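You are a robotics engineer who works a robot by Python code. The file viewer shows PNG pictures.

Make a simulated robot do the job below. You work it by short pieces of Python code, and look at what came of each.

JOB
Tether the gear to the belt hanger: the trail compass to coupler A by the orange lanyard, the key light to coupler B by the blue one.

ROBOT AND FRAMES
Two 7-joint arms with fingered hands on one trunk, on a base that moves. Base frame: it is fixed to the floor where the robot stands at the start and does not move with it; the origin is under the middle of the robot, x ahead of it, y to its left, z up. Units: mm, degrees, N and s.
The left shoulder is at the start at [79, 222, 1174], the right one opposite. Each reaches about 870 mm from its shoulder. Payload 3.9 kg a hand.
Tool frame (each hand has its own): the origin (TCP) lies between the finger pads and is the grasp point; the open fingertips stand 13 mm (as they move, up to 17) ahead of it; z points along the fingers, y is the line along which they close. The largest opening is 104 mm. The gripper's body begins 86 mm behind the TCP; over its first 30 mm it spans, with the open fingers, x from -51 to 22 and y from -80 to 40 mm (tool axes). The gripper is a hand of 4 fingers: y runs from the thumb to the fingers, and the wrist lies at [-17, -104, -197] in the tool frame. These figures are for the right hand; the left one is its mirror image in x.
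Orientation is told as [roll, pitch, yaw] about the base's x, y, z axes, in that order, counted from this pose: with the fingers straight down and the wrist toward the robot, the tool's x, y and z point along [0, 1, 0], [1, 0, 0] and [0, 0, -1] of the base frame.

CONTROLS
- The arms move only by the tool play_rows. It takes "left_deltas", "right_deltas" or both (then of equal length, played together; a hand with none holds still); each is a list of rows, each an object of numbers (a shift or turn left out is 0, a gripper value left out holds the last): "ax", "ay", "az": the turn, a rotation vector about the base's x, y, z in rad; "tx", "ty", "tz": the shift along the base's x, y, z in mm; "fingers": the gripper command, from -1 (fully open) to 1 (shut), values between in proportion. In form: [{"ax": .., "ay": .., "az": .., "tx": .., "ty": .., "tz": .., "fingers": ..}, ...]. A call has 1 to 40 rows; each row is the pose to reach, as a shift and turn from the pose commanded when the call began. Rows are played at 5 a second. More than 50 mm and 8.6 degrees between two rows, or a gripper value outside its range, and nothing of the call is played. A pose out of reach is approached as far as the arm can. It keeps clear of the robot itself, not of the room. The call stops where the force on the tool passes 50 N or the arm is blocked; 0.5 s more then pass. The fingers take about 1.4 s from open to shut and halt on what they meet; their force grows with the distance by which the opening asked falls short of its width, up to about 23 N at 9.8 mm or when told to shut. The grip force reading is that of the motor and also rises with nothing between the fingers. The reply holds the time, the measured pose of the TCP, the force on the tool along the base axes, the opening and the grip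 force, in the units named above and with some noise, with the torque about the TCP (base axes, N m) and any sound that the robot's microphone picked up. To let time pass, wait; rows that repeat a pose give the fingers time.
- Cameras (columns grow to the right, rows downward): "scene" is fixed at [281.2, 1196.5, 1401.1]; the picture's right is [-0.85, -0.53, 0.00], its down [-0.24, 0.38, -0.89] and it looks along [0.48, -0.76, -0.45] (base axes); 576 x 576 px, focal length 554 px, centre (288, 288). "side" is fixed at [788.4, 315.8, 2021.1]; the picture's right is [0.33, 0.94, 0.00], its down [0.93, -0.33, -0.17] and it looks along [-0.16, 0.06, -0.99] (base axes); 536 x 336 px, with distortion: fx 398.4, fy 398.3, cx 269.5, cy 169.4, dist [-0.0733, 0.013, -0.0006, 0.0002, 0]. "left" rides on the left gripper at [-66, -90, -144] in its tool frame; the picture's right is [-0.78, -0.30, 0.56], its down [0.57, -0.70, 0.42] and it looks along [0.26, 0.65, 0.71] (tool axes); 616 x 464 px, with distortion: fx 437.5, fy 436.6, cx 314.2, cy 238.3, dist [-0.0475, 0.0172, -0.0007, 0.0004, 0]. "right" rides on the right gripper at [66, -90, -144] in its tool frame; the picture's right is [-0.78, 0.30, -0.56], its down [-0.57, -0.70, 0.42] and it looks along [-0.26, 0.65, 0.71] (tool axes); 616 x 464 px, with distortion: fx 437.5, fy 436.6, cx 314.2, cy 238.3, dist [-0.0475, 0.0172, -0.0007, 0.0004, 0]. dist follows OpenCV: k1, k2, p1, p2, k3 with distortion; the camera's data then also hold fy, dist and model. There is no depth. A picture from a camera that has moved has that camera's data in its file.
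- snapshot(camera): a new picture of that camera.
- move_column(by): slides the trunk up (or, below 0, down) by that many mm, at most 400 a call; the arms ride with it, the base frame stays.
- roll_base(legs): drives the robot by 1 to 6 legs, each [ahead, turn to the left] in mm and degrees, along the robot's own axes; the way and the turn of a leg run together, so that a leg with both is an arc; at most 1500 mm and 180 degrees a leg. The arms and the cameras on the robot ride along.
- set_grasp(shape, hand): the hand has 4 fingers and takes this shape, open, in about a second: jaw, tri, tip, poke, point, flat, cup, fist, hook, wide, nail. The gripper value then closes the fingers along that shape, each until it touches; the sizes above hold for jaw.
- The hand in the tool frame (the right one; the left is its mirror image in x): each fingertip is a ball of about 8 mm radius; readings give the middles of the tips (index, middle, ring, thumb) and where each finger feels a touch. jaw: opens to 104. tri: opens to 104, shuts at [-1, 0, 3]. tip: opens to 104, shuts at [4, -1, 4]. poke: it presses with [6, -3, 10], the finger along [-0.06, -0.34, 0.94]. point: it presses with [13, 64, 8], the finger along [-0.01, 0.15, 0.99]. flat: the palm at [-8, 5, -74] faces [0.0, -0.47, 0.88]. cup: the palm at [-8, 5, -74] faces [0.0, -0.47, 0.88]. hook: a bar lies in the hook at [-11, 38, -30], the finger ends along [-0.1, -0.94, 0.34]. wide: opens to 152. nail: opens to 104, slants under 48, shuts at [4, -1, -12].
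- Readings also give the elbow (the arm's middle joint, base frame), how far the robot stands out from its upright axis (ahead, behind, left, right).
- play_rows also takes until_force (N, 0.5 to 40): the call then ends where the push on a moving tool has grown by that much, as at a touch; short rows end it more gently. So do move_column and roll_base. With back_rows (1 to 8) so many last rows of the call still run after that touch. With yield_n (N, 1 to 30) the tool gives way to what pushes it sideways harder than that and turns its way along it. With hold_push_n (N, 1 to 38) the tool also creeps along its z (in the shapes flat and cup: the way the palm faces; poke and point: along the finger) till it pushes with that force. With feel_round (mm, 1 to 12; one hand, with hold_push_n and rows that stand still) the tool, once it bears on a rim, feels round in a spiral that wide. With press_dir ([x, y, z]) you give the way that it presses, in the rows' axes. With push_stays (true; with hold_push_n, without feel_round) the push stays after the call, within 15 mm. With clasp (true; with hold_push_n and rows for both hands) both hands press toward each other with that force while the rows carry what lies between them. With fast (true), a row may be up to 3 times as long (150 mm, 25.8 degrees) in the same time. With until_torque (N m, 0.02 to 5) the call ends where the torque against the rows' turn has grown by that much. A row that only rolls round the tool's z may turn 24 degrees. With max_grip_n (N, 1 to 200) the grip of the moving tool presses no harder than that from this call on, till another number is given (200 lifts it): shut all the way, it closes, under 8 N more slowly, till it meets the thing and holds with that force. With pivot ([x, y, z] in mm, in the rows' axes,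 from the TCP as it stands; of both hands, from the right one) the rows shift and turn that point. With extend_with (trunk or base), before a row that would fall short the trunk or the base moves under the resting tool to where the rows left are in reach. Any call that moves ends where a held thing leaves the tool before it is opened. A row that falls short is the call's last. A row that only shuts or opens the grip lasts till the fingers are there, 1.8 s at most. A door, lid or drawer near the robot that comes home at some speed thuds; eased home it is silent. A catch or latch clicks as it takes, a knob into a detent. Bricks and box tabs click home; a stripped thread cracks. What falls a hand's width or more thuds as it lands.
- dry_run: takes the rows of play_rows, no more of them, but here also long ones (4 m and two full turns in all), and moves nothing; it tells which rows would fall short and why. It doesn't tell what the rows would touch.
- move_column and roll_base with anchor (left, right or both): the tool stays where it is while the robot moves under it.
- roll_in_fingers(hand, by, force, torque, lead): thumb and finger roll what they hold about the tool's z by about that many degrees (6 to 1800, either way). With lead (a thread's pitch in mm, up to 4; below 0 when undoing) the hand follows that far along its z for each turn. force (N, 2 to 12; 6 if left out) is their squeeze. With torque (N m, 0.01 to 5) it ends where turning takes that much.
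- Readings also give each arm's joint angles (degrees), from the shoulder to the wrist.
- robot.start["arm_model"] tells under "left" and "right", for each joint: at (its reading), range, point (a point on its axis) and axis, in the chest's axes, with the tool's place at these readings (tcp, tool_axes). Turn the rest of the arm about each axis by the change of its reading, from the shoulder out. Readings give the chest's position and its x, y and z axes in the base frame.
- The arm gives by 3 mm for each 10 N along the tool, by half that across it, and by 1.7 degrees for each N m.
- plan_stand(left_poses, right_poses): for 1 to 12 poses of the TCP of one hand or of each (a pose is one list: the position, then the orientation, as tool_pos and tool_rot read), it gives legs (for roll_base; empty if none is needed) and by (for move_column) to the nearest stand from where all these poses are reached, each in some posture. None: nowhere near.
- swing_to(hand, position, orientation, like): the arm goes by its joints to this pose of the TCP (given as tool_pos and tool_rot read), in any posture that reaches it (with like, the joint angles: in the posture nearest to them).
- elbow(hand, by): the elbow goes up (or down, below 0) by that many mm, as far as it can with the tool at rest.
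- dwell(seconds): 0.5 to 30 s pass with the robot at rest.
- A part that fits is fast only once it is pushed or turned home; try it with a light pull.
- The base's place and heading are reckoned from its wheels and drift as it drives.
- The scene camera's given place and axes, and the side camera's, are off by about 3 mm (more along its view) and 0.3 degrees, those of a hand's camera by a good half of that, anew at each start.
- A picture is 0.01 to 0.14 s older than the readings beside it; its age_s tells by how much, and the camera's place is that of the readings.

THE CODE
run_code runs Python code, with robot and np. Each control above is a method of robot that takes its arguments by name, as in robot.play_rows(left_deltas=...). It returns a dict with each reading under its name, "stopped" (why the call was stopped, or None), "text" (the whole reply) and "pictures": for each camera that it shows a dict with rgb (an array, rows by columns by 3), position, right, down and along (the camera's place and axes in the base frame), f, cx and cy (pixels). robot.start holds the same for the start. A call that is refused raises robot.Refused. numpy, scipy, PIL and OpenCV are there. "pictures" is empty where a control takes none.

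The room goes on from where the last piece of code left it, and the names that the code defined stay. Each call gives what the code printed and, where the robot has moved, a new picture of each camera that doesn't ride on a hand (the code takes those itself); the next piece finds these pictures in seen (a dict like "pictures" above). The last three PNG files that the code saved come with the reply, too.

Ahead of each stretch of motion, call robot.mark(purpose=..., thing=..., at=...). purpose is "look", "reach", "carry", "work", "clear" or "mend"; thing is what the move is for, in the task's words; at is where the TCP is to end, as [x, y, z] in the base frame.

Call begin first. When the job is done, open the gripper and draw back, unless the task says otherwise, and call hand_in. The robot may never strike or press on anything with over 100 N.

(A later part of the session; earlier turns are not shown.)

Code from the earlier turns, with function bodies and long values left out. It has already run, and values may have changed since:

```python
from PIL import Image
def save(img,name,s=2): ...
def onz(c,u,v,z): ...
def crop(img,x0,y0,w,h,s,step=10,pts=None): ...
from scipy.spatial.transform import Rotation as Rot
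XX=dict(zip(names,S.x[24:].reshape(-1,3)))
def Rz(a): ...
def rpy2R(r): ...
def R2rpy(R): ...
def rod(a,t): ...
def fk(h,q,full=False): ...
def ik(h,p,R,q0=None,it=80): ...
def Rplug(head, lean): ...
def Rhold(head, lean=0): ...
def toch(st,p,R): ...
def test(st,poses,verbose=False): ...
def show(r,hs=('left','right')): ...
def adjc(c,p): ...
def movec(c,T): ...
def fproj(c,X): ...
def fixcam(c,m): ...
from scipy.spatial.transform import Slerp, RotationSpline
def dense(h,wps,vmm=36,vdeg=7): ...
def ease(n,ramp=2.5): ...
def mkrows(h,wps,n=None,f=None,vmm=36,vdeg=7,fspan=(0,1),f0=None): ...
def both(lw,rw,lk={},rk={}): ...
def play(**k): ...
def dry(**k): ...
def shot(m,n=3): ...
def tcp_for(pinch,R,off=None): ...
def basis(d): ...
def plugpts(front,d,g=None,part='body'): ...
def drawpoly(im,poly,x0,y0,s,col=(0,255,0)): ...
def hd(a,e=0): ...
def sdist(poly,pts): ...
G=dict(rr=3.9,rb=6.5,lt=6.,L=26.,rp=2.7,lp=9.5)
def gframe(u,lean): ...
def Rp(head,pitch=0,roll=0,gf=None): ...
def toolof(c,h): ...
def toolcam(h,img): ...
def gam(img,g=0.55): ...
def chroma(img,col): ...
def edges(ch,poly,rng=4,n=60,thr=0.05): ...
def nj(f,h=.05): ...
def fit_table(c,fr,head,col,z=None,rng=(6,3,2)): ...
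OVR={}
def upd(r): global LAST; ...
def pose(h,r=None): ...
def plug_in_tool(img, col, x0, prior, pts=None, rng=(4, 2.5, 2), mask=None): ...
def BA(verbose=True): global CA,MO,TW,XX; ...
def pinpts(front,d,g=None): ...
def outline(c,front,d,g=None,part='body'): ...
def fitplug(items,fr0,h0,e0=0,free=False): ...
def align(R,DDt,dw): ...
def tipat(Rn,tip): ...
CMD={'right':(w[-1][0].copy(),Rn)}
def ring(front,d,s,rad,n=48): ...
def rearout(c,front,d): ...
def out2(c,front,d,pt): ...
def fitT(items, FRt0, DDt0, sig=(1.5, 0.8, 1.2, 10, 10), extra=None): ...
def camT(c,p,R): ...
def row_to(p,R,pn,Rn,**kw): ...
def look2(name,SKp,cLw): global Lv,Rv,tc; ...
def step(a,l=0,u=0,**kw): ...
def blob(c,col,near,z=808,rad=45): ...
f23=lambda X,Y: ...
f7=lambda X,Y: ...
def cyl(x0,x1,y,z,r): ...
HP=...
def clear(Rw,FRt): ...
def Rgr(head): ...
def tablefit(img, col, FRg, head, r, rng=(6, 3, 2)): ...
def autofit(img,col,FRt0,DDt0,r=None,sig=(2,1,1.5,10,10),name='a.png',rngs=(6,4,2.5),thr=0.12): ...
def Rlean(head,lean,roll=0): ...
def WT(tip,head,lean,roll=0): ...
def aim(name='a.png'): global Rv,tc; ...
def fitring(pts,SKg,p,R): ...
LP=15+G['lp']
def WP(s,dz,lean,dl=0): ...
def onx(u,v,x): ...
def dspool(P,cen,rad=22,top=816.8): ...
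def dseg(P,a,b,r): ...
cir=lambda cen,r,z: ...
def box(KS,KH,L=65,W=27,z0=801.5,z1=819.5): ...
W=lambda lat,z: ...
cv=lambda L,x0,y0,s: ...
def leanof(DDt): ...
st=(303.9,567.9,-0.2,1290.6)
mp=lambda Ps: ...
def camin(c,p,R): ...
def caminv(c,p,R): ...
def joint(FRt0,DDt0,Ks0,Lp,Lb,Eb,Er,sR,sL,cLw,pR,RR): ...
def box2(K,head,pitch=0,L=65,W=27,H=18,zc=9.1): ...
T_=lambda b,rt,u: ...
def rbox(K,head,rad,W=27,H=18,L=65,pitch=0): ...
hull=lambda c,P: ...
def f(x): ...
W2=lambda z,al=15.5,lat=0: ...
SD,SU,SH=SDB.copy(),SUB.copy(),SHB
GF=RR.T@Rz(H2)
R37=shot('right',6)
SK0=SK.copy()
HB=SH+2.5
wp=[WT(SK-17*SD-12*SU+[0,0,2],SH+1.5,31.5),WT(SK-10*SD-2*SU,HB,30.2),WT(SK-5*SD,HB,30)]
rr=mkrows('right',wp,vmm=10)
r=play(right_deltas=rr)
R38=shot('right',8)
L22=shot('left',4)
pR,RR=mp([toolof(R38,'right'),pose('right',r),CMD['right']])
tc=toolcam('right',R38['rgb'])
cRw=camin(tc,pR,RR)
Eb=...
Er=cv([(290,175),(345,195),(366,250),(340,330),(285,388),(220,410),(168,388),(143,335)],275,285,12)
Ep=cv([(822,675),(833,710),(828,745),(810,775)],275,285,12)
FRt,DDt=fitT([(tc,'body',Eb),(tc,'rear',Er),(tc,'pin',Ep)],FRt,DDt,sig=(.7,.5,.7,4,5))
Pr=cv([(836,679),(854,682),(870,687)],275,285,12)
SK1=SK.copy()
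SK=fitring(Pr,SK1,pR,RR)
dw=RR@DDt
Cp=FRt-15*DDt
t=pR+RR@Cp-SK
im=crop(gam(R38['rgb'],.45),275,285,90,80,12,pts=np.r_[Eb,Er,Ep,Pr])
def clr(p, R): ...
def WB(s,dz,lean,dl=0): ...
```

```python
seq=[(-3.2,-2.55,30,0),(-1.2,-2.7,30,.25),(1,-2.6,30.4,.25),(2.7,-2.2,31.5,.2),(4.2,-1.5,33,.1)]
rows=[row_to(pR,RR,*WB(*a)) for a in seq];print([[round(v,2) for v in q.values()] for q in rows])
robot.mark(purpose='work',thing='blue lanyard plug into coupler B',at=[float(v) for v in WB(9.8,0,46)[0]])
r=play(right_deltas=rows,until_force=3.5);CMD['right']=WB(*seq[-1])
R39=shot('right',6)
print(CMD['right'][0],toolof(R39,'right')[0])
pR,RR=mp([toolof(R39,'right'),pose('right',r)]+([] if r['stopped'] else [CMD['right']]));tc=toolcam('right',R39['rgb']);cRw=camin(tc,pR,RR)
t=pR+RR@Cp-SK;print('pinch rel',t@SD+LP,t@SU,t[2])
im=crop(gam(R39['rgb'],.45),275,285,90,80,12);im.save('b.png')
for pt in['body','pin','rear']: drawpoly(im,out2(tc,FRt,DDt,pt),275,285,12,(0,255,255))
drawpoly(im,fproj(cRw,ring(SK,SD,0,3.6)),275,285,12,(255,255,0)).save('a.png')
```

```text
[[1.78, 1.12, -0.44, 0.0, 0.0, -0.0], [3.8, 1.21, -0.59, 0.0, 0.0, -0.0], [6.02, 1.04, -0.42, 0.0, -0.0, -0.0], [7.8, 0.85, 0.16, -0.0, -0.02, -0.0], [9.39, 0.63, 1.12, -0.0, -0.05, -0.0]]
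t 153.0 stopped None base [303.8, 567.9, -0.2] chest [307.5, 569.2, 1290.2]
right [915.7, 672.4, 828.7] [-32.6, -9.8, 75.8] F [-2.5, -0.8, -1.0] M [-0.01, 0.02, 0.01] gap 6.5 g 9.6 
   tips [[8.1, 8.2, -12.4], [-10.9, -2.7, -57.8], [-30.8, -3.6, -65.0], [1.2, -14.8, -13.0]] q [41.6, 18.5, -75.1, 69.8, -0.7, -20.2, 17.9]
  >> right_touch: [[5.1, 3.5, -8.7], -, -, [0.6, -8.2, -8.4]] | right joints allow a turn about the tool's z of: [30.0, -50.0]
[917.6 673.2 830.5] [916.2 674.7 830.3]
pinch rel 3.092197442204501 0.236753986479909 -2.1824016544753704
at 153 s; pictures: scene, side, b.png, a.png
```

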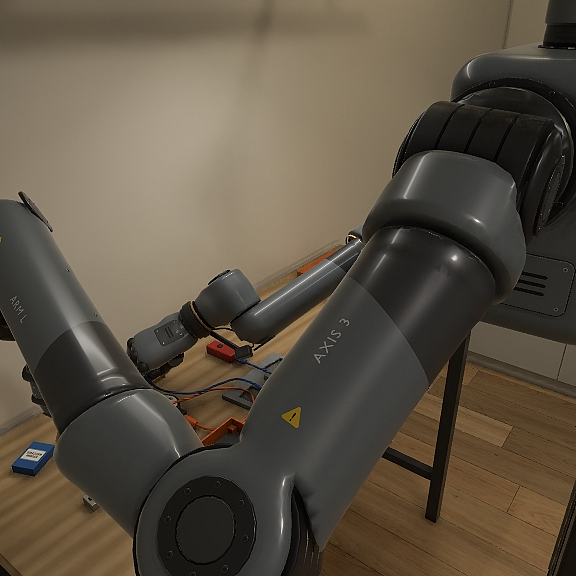

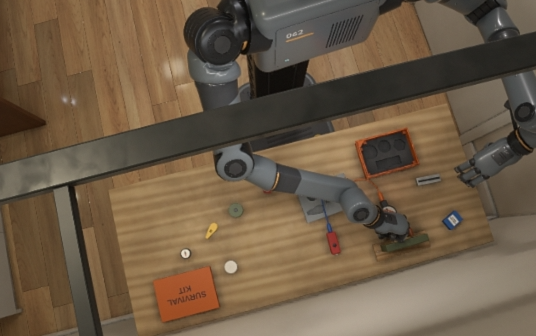

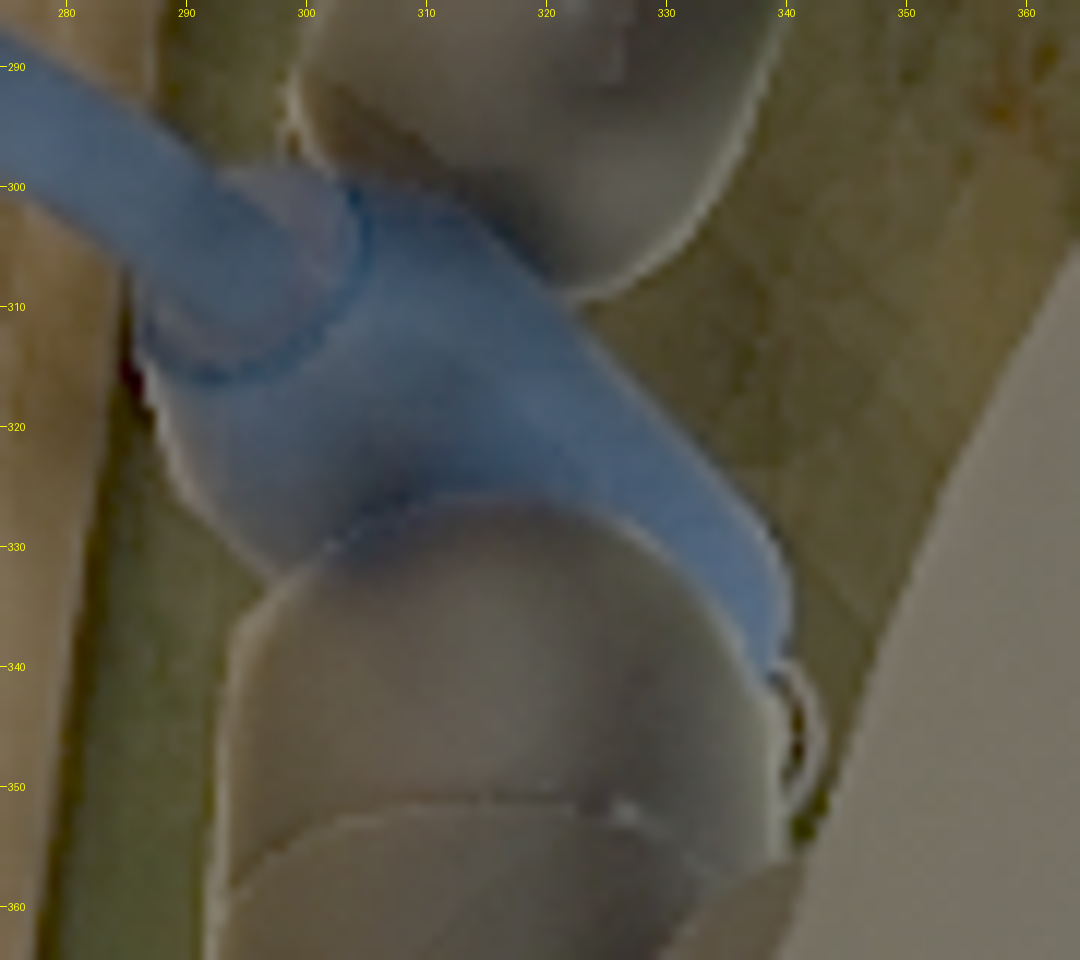

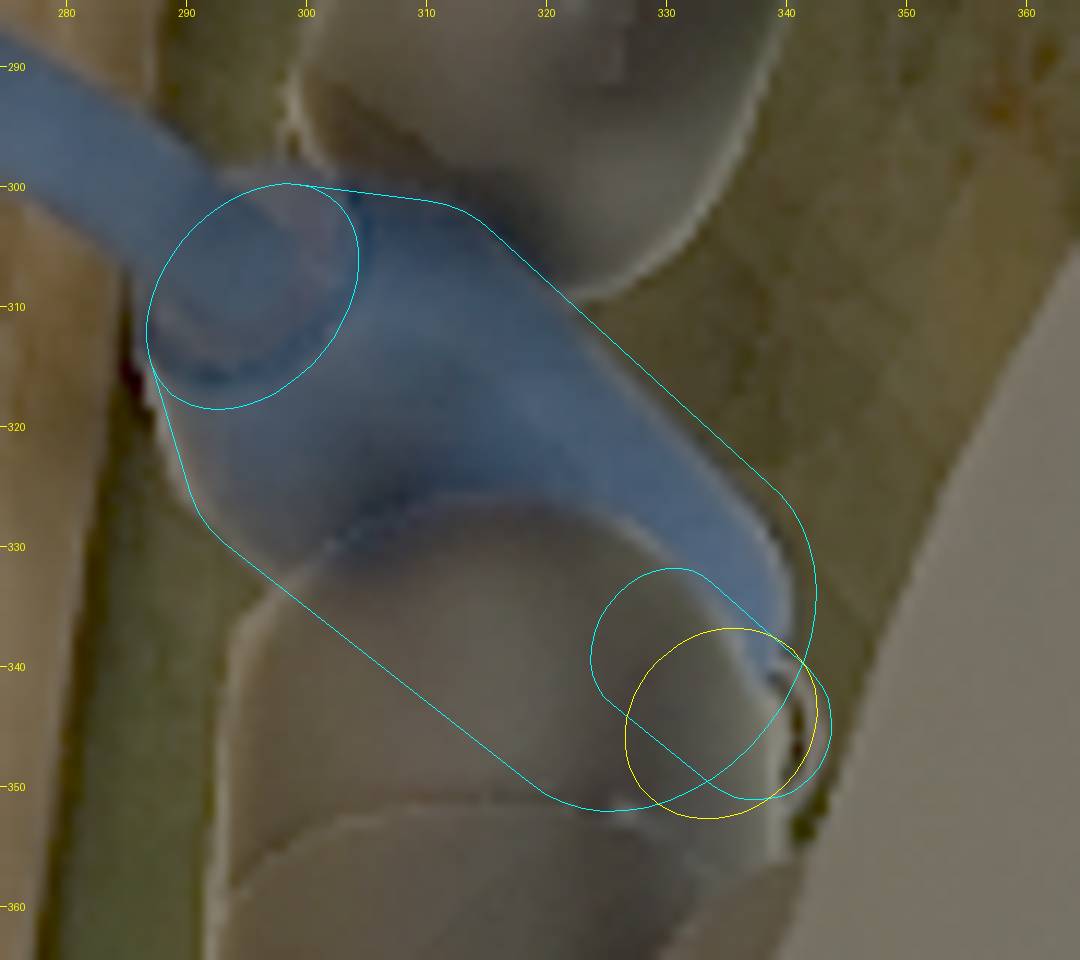

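```python
pc,Rc=CMD['right']
seq=[(4.9,-1.1,35.5,-.3),(5.8,-.6,39,-.5),(7,-.2,43,-.5),(8.5,0,46,-.5)]
rows=[row_to(pc,Rc,*WB(*a)) for a in seq]
robot.mark(purpose='work',thing='blue lanyard plug into coupler B',at=[float(v) for v in WB(9.8,0,46)[0]])
r=play(right_deltas=rows,until_force=9);CMD['right']=WB(*seq[-1])
R40=shot('right',6)
print(CMD['right'][0],toolof(R40,'right')[0])
pR,RR=mp([toolof(R40,'right'),pose('right',r)]);tc=toolcam('right',R40['rgb']);cRw=camin(tc,pR,RR)
t=pR+RR@Cp-SK;print('pinch rel',t@SD+LP,t@SU,t[2],clr(pR,RR))
im=crop(gam(R40['rgb'],.45),275,285,90,80,12)
for pt in['body','pin','rear']: drawpoly(im,out2(tc,FRt,DDt,pt),275,285,12,(0,255,255))
drawpoly(im,fproj(cRw,ring(SK,SD,0,3.6)),275,285,12,(255,255,0)).save('a.png')
save(R40['rgb'],'b.png',1.6)
```

```text
t 154.3 stopped None base [303.8, 567.9, -0.2] chest [307.5, 570.1, 1290.5]
right [920.3, 673.0, 833.2] [-45.7, -12.1, 78.2] F [-6.3, -0.2, -1.4] M [0.04, 0.03, -0.01] gap 6.5 g 14.3 
   tips [[8.1, 8.2, -12.4], [-10.9, -2.7, -57.8], [-30.8, -3.6, -65.0], [1.2, -14.8, -13.0]] q [27.1, 10.3, -58.3, 64.4, -31.8, -13.8, 16.3]
  >> right_touch: [[3.9, 2.3, -6.2], -, -, [0.9, -8.9, -7.6]] | right joints allow a turn about the tool's z of: [10.0, -60.0]
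[922.5 672.2 834.3] [920.6 674.6 834. ]
pinch rel 6.3594847250321 0.8902568603284124 -0.6855334742174364 {'midPIP': 7.4, 'midDIP': 15.1, 'ringPIP': 9.8, 'ringDIP': 16.9, 'idxDIP': 12.6, 'thIP': 13.3, 'knuck': 53.6}
at 154 s; pictures: scene, side, a.png, b.png
```

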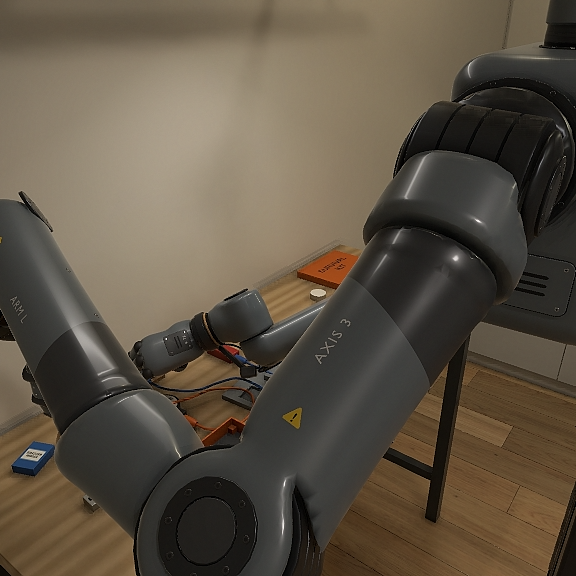

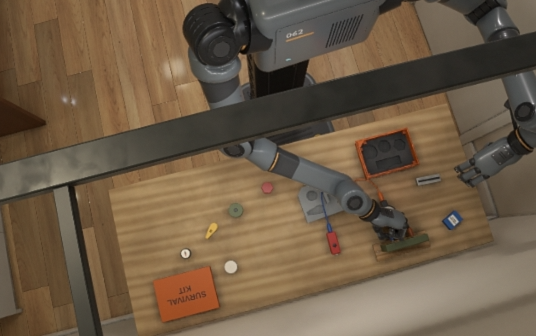

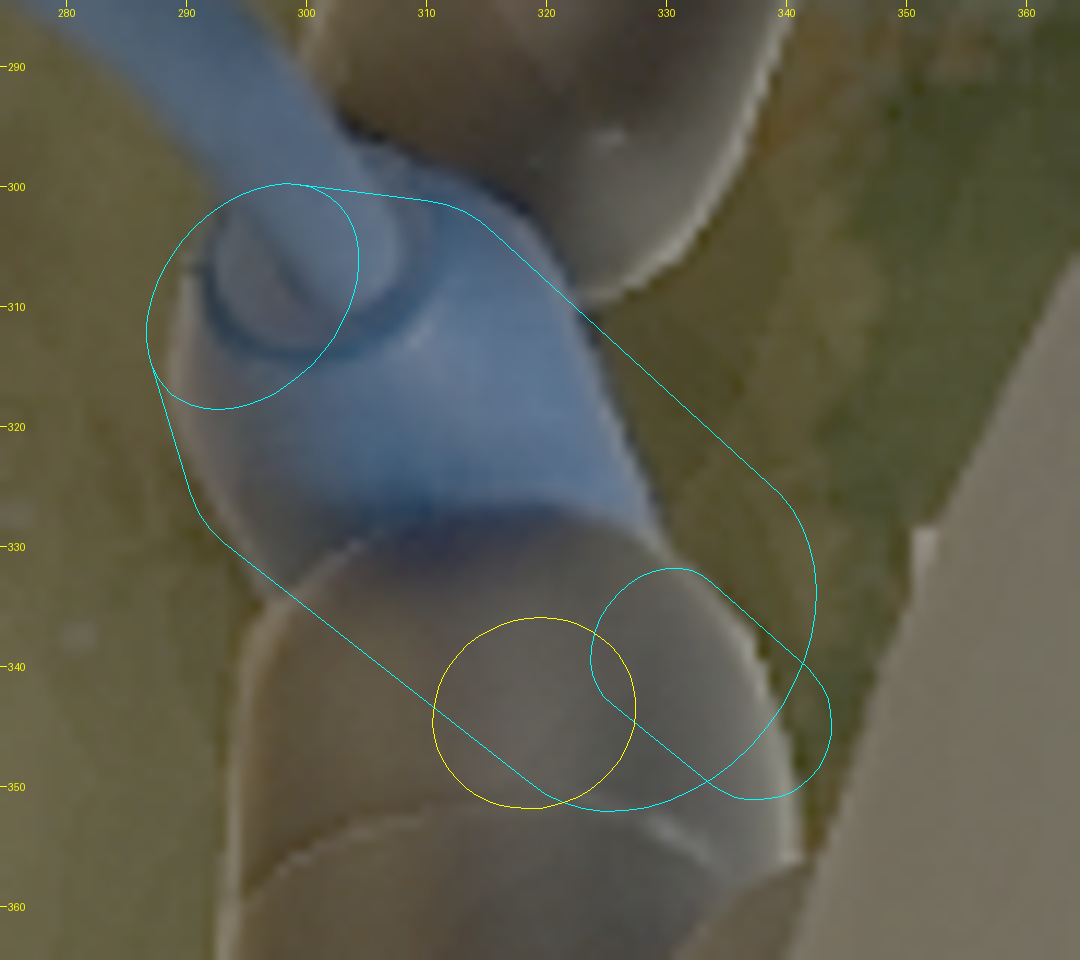

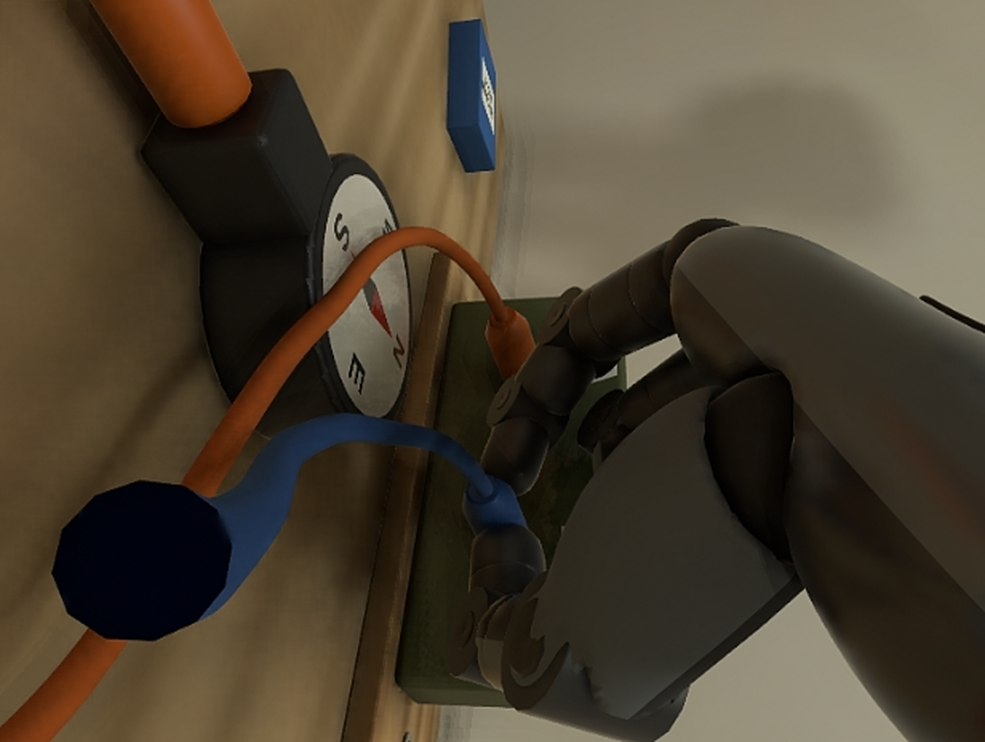

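```python
rows=[step(a,0,.05*a) for a in(1,2.8,4.6,6.4,8)]
robot.mark(purpose='work',thing='blue lanyard plug into coupler B',at=[float(v) for v in pR+5*SD])
r=play(right_deltas=rows,until_force=10,max_grip_n=20)
R41=shot('right',6)
pR,RR=mp([toolof(R41,'right'),pose('right',r)])
t=pR+RR@Cp-SK;print('pinch rel',t@SD+LP,t@SU,t[2],clr(pR,RR))
crop(gam(R41['rgb'],.45),275,285,90,80,12).save('a.png')
```

```text
t 155.6 stopped None base [303.8, 567.9, -0.2] chest [306.6, 569.8, 1291.5]
right [926.9, 672.6, 834.2] [-45.7, -12.3, 78.1] F [-9.9, -2.1, 0.0] M [0.0, -0.04, -0.03] gap 7.1 g 20.0 
   tips [[8.1, 8.2, -12.4], [-10.9, -2.7, -57.8], [-30.8, -3.6, -65.0], [0.9, -14.4, -12.4]] q [27.9, 9.8, -57.9, 62.9, -31.5, -13.1, 16.2]
  >> right_touch: [[3.3, 2.2, -7.1], -, -, [1.2, -8.6, -6.2]] | right joints allow a turn about the tool's z of: [10.0, -60.0] | heard: snap
pinch rel 12.064841463926227 0.33482401534311457 0.6667536163414525 {'midPIP': 2.2, 'midDIP': 9.5, 'ringPIP': 6.7, 'ringDIP': 13.6, 'idxDIP': 6.9, 'thIP': 7.7, 'knuck': 50.7}
at 156 s; pictures: scene, side, a.png
```

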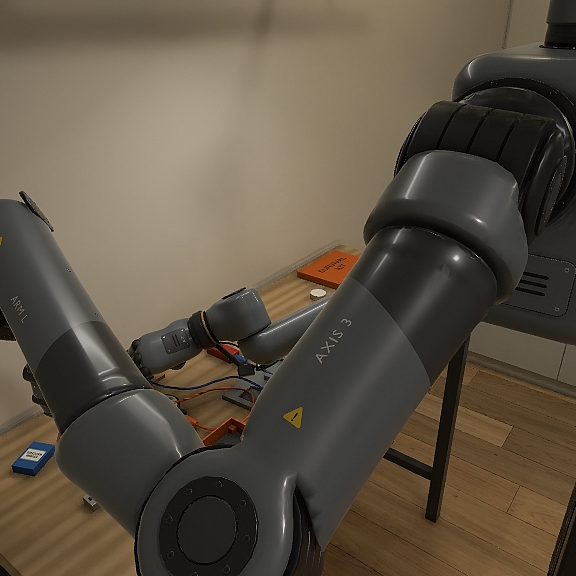

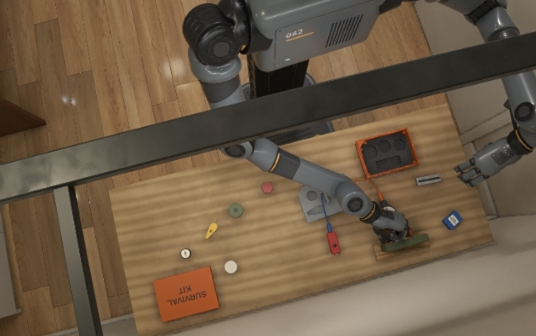

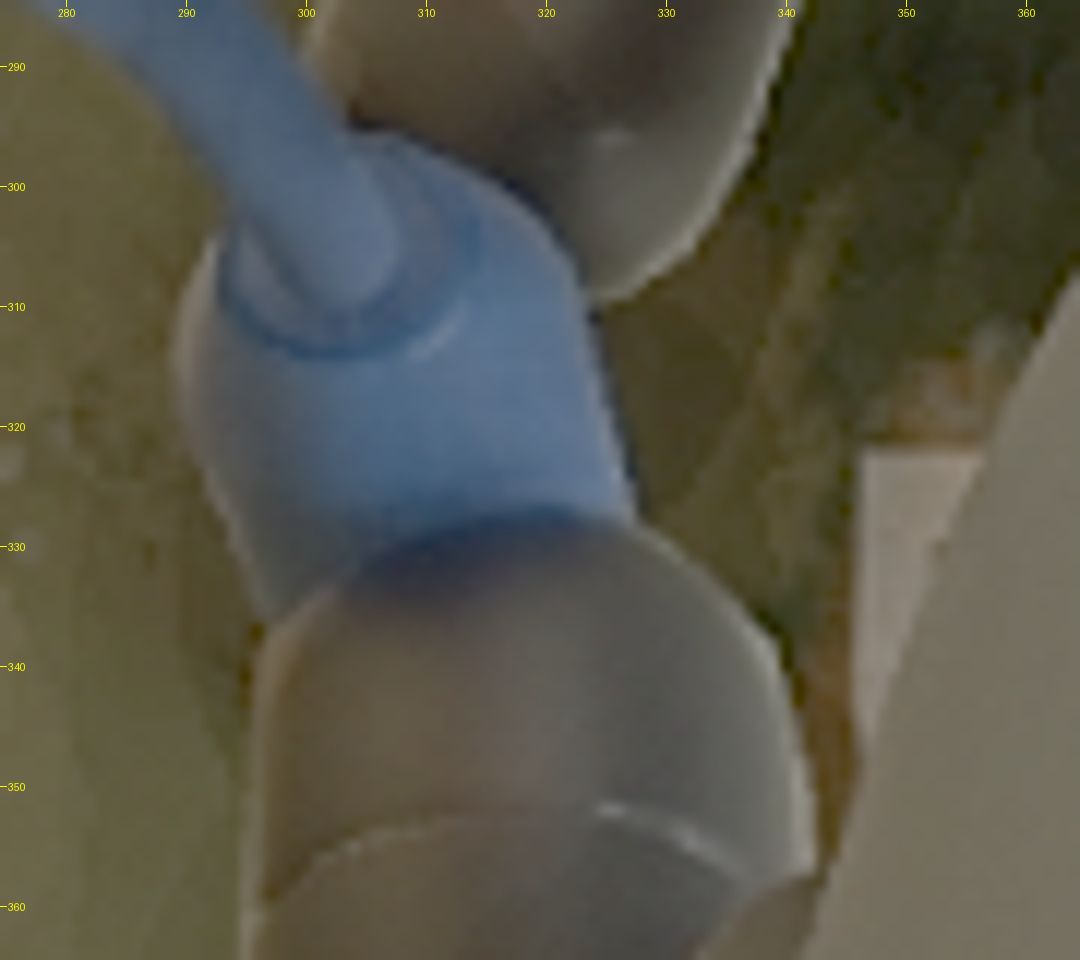

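```python
rows=[step(-a,-.05*a) for a in(2.5,5.5,7.5,8,8,8)]
robot.mark(purpose='work',thing='blue lanyard plug in coupler B (light pull)',at=[float(v) for v in pR-3*SD])
r=play(right_deltas=rows)
R42=shot('right',6);L23=shot('left',4)
pR,RR=mp([toolof(R42,'right'),pose('right',r)])
t=pR+RR@Cp-SK;print('pinch rel',t@SD+LP,t@SU,t[2])
save(np.hstack([L23['rgb'],R42['rgb']]),'c.png',1.5)
crop(gam(L23['rgb'],.7),370,0,170,140,6).save('a.png')
```

```text
t 157.1 stopped None base [303.9, 567.9, -0.2] chest [309.0, 570.5, 1289.9]
right [925.3, 671.6, 836.3] [-45.7, -12.1, 78.2] F [2.9, 0.5, 0.2] M [0.04, 0.02, 0.0] gap 5.4 g 19.8 
   tips [[8.0, 9.6, -12.0], [-10.9, -2.7, -57.8], [-30.8, -3.6, -65.0], [0.8, -13.6, -12.3]] q [27.4, 10.3, -58.0, 64.1, -31.7, -13.5, 16.1]
  >> left_mean force: [-0.08, -0.08, 0.18] | right_mean force: [3.36, 0.52, 0.18] | right_touch: [[3.4, 3.8, -6.3], -, -, [2.0, -8.2, -5.6]] | right joints allow a turn about the tool's z of: [10.0, -60.0]
pinch rel 11.23875514989376 -0.8393458010234939 1.433307509027145
at 157 s; pictures: scene, side, c.png, a.png
```

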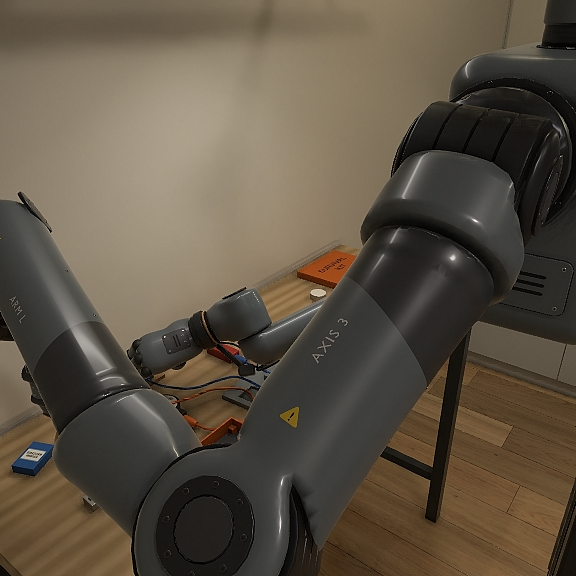

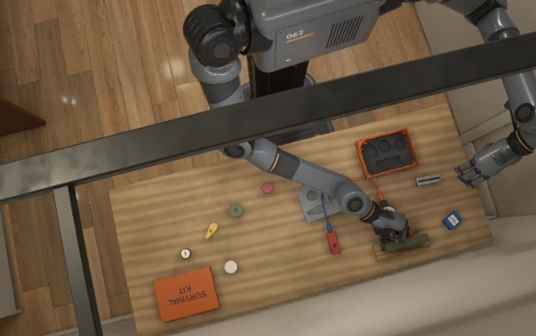

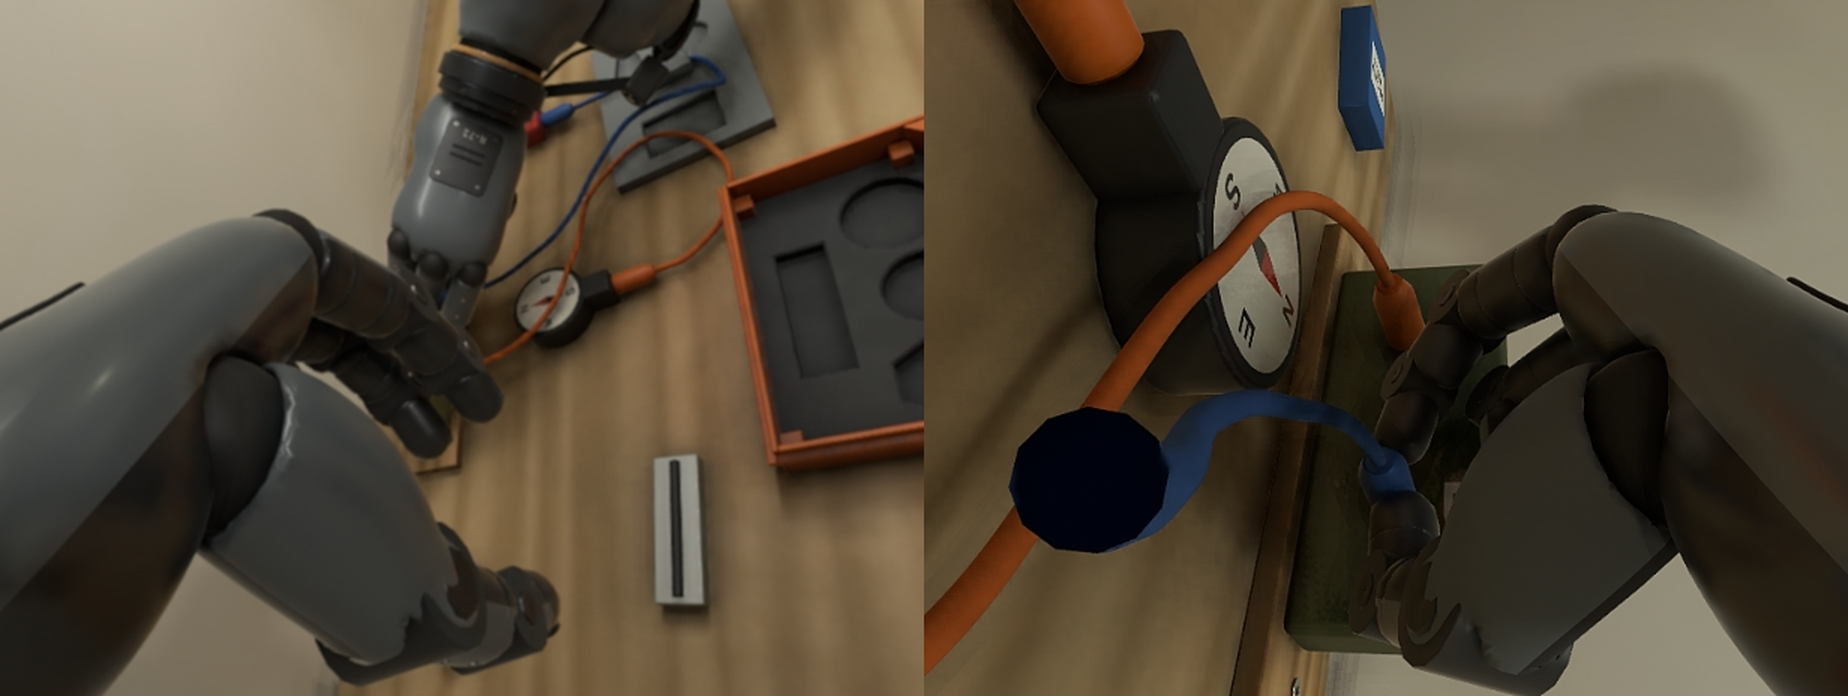

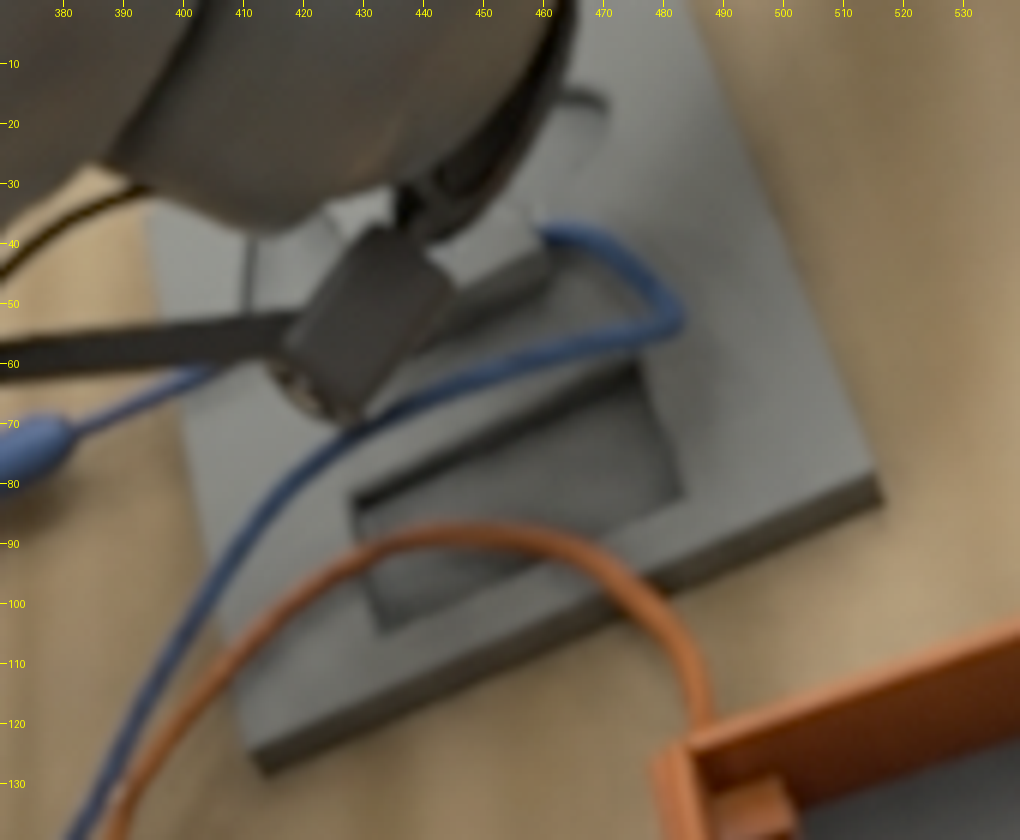

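```python
pts=np.array([SK,XX['A'],[847,691,820],[800,695,812],[840,506,811]])
for P,h,ln in[([740,450,980],0,30),([720,420,980],5,30),([750,470,970],-4.5,35),([730,440,1000],0,38),([740,440,990],-10,40)]:
    R_=Rlean(h,ln);print(P,h,ln,fproj(tc,(pts-P)@R_).round().tolist(),test(st,[('f','right',np.array(P,float),R_)]))
```

```text
[740, 450, 980] 0 30 [[280.0, 226.0], [288.0, 189.0], [232.0, 169.0], [199.0, 137.0], [178.0, 334.0]] 1.8644032120457439
[720, 420, 980] 5 30 [[297.0, 237.0], [305.0, 205.0], [255.0, 182.0], [228.0, 151.0], [203.0, 325.0]] -6.062591010768601
[750, 470, 970] -4.5 35 [[259.0, 211.0], [267.0, 170.0], [209.0, 150.0], [174.0, 114.0], [153.0, 336.0]] 5.7839017496070255
[730, 440, 1000] 0 38 [[240.0, 220.0], [250.0, 184.0], [198.0, 160.0], [168.0, 126.0], [135.0, 318.0]] -4.740978248049863
[740, 440, 990] -10 40 [[226.0, 167.0], [234.0, 126.0], [178.0, 104.0], [143.0, 67.0], [126.0, 283.0]] 3.5818666628568394
at 157 s; pictures: none, as the robot has not moved
```

```python
best=[]
for P in([760,440,940],[780,470,940],[740,420,950],[790,450,960]):
  for h in(-25,-12,0):
    for ln in(15,25,35):
        R_=Rlean(h,ln);q=fproj(tc,(pts-P)@R_)
        vis=all((20<u<295 and 15<v<450) or (20<u<360 and 15<v<170) for u,v in q)
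        if vis: best.append((round(test(st,[('f','right',np.array(P,float),R_)]),1),P,h,ln))
print(sorted(best,reverse=True)[:8])
```

```text
[(np.float64(15.3), [780, 470, 940], -25, 15), (np.float64(15.2), [780, 470, 940], -25, 25), (np.float64(14.8), [780, 470, 940], -12, 35), (np.float64(14.4), [790, 450, 960], -12, 15), (np.float64(13.8), [780, 470, 940], -12, 25), (np.float64(13.7), [790, 450, 960], -25, 15), (np.float64(13.5), [780, 470, 940], 0, 35), (np.float64(13.2), [790, 450, 960], 0, 25)]
at 157 s; pictures: none, as the robot has not moved
```

```python
fin=(np.array([785,460,950.]),Rlean(-12,28))
pc=pR-1.2*SD;OVR['right']=(pc,RR);sl=Slerp([0,1],Rot.from_matrix([RR,fin[1]]))
wr=[(pc+[-11,1,17],RR),(pc+[-42,-22,66],sl(.2).as_matrix()),(np.array([835,565,940.]),sl(.6).as_matrix()),fin]
rr=[dict(fingers=.58),dict(fingers=.58)]+mkrows('right',wr,vmm=26,f=-1,f0=.58,fspan=(.35,.9))
print(len(rr),robot.dry_run(right_deltas=rr)['text'][:200])
robot.mark(purpose='clear',thing='blue lanyard',at=[float(v) for v in fin[0]])
r=play(right_deltas=rr);CMD['right']=fin
R43=shot('right',6);L24=shot('left',6);D2=shot('side',8);S2=shot('scene',6)
save(np.hstack([L24['rgb'],R43['rgb']]),'c.png',1.55)
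crop(gam(D2['rgb'],.8),130,110,360,220,5,step=50).save('a.png')
crop(gam(R43['rgb'],.6),130,90,200,280,5,step=50).save('b.png')
```

```text
16 every row is in reach
right fingertips at the last pose, as now bent (base frame): [[775.0, 473.0, 957.0], [762.0, 457.0, 1004.0], [773.0, 449.0, 1019.0], [771.0, 449.0, 958.0]]
t 161.6 stopped None base [303.9, 567.9, -0.2] chest [308.0, 568.9, 1291.8]
right [783.2, 460.9, 948.8] [-28.1, -8.9, 64.7] F [-0.1, 0.5, -0.5] M [0.0, 0.0, 0.04] gap 90.0 g 0.2 
   tips [[11.8, 56.8, 3.2], [-10.7, -3.2, -46.3], [-30.1, -6.6, -54.6], [-0.6, -59.5, 0.2]] q [16.8, 66.8, -58.5, 131.0, 3.8, -35.9, 19.2]
  >> right joints allow a turn about the tool's z of: [120.0, -270.0]
at 162 s; pictures: scene, side, c.png, a.png, b.png
```

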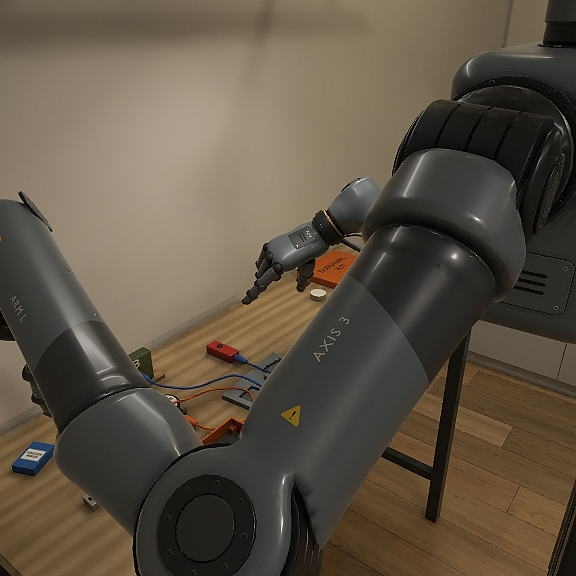

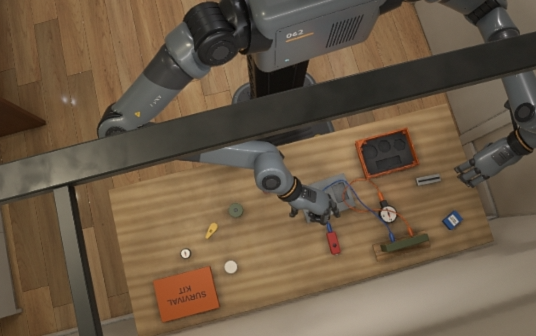

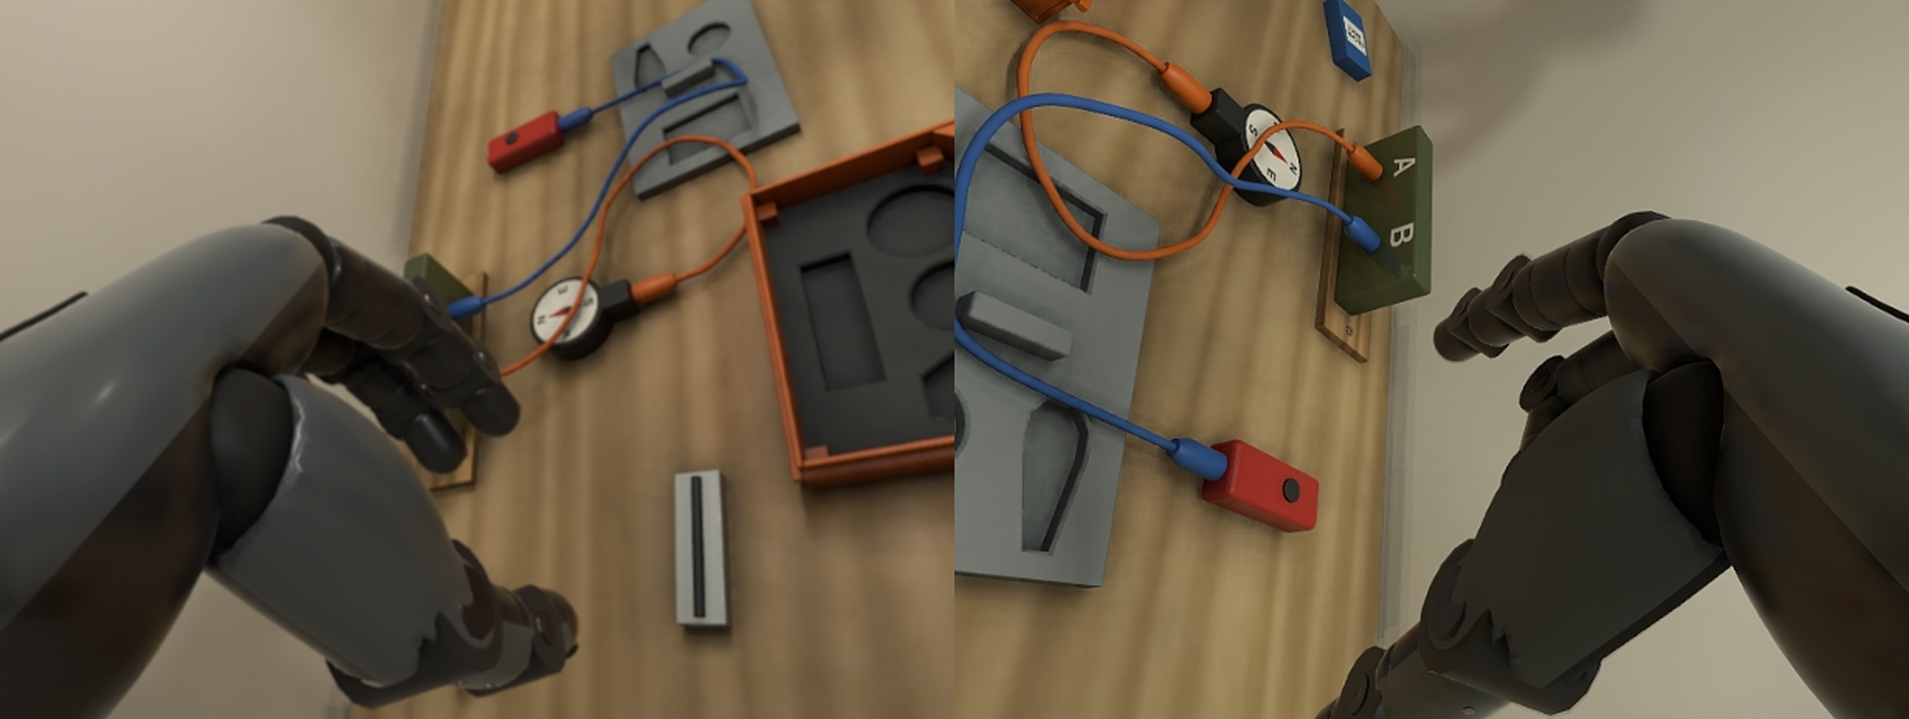

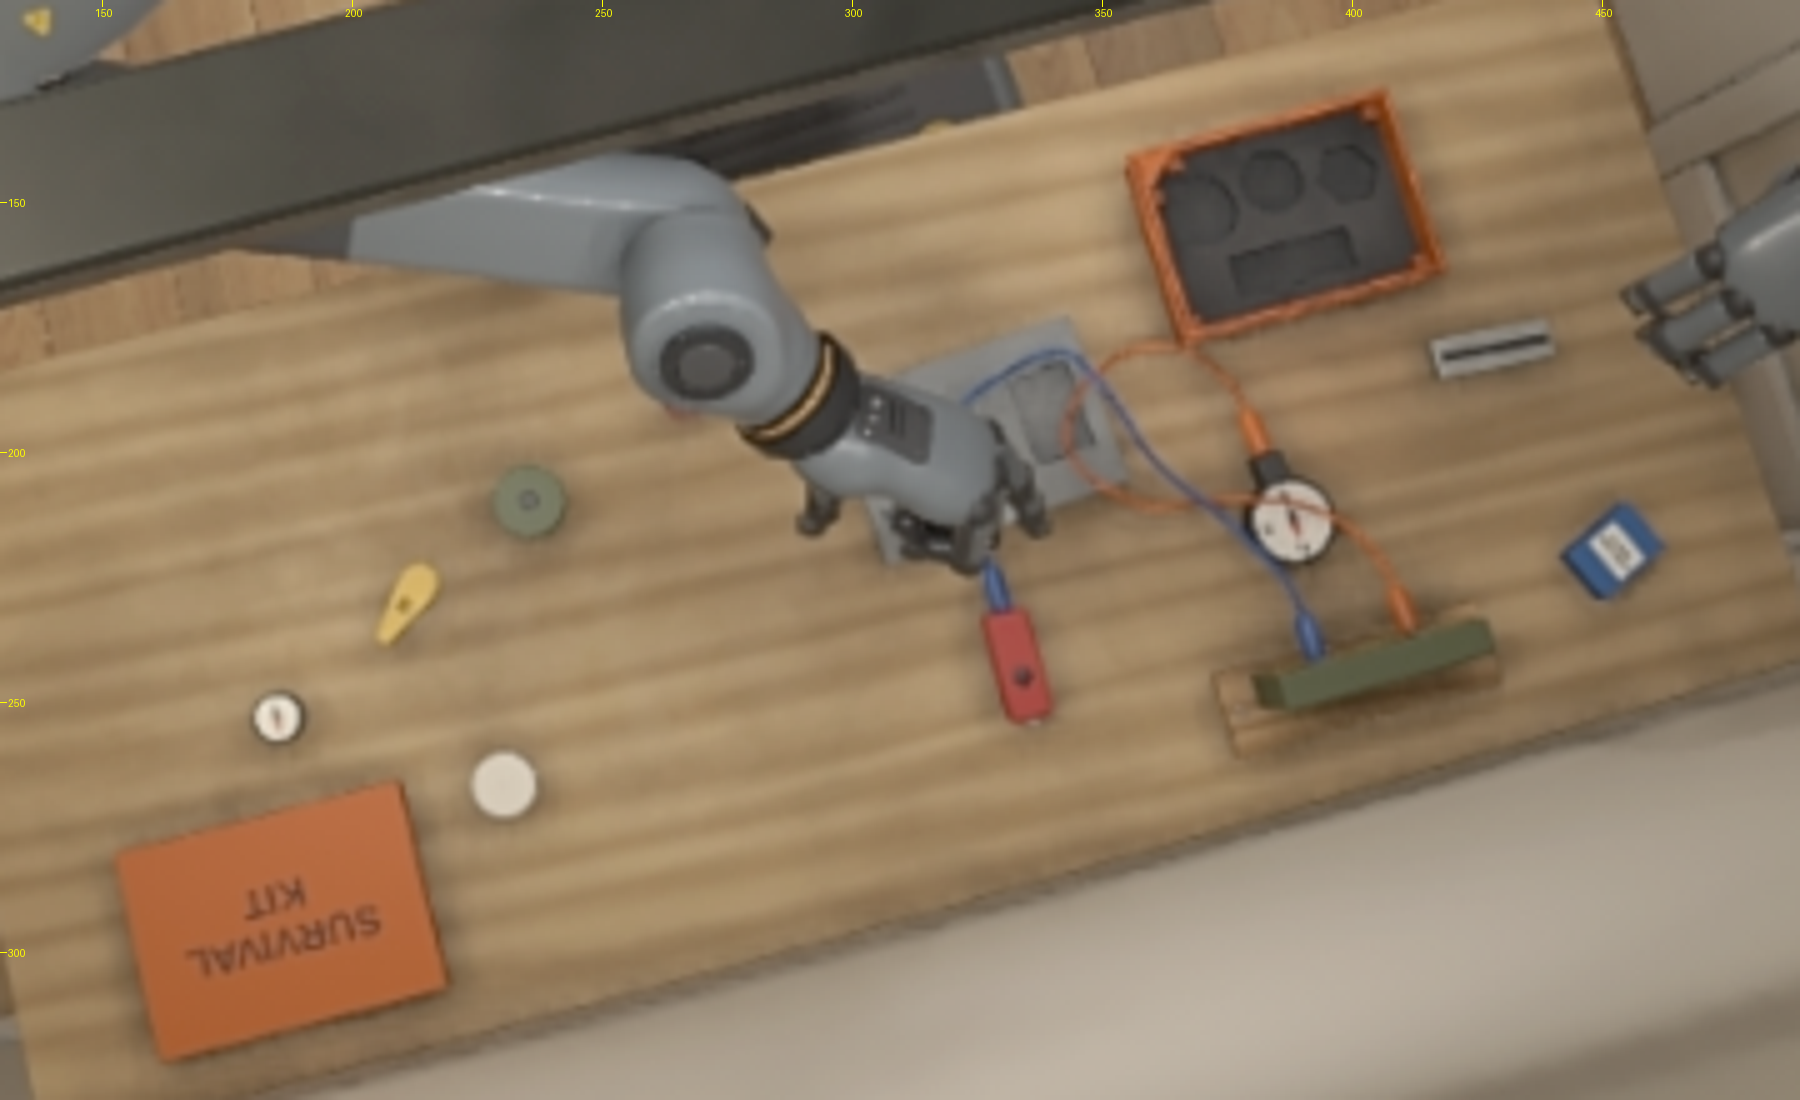

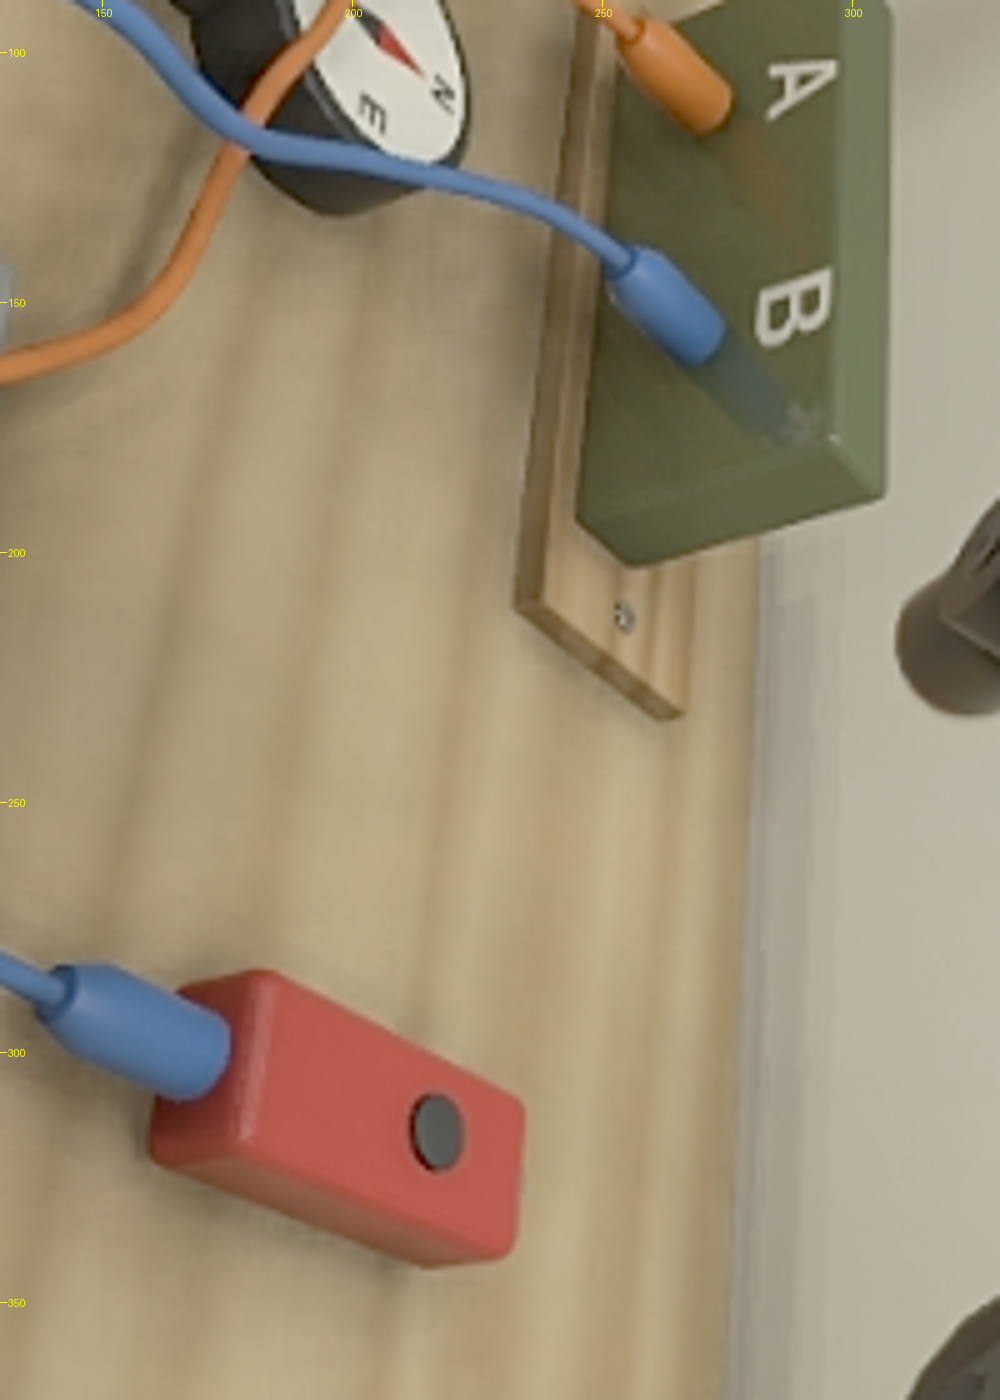

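```python
s0=robot.start['pictures']['side']['rgb']
a=crop(gam(s0,.8),130,110,360,220,4,step=50);b=crop(gam(D2['rgb'],.8),130,110,360,220,4,step=50)
Image.blend(a,b,.5).save('a.png');a.save('b.png')
print([ (n,onz(fixcam(D2,'sd'),*q,818).round(0),onz(fixcam(robot.start['pictures']['side'],'sd'),*q,818).round(0)) for n,q in[('hex seen at',(266.5,187.5))]])
```

```text
[('hex seen at', array([652., 371., 818.]), array([652., 371., 818.]))]
at 162 s; pictures: a.png, b.png
```

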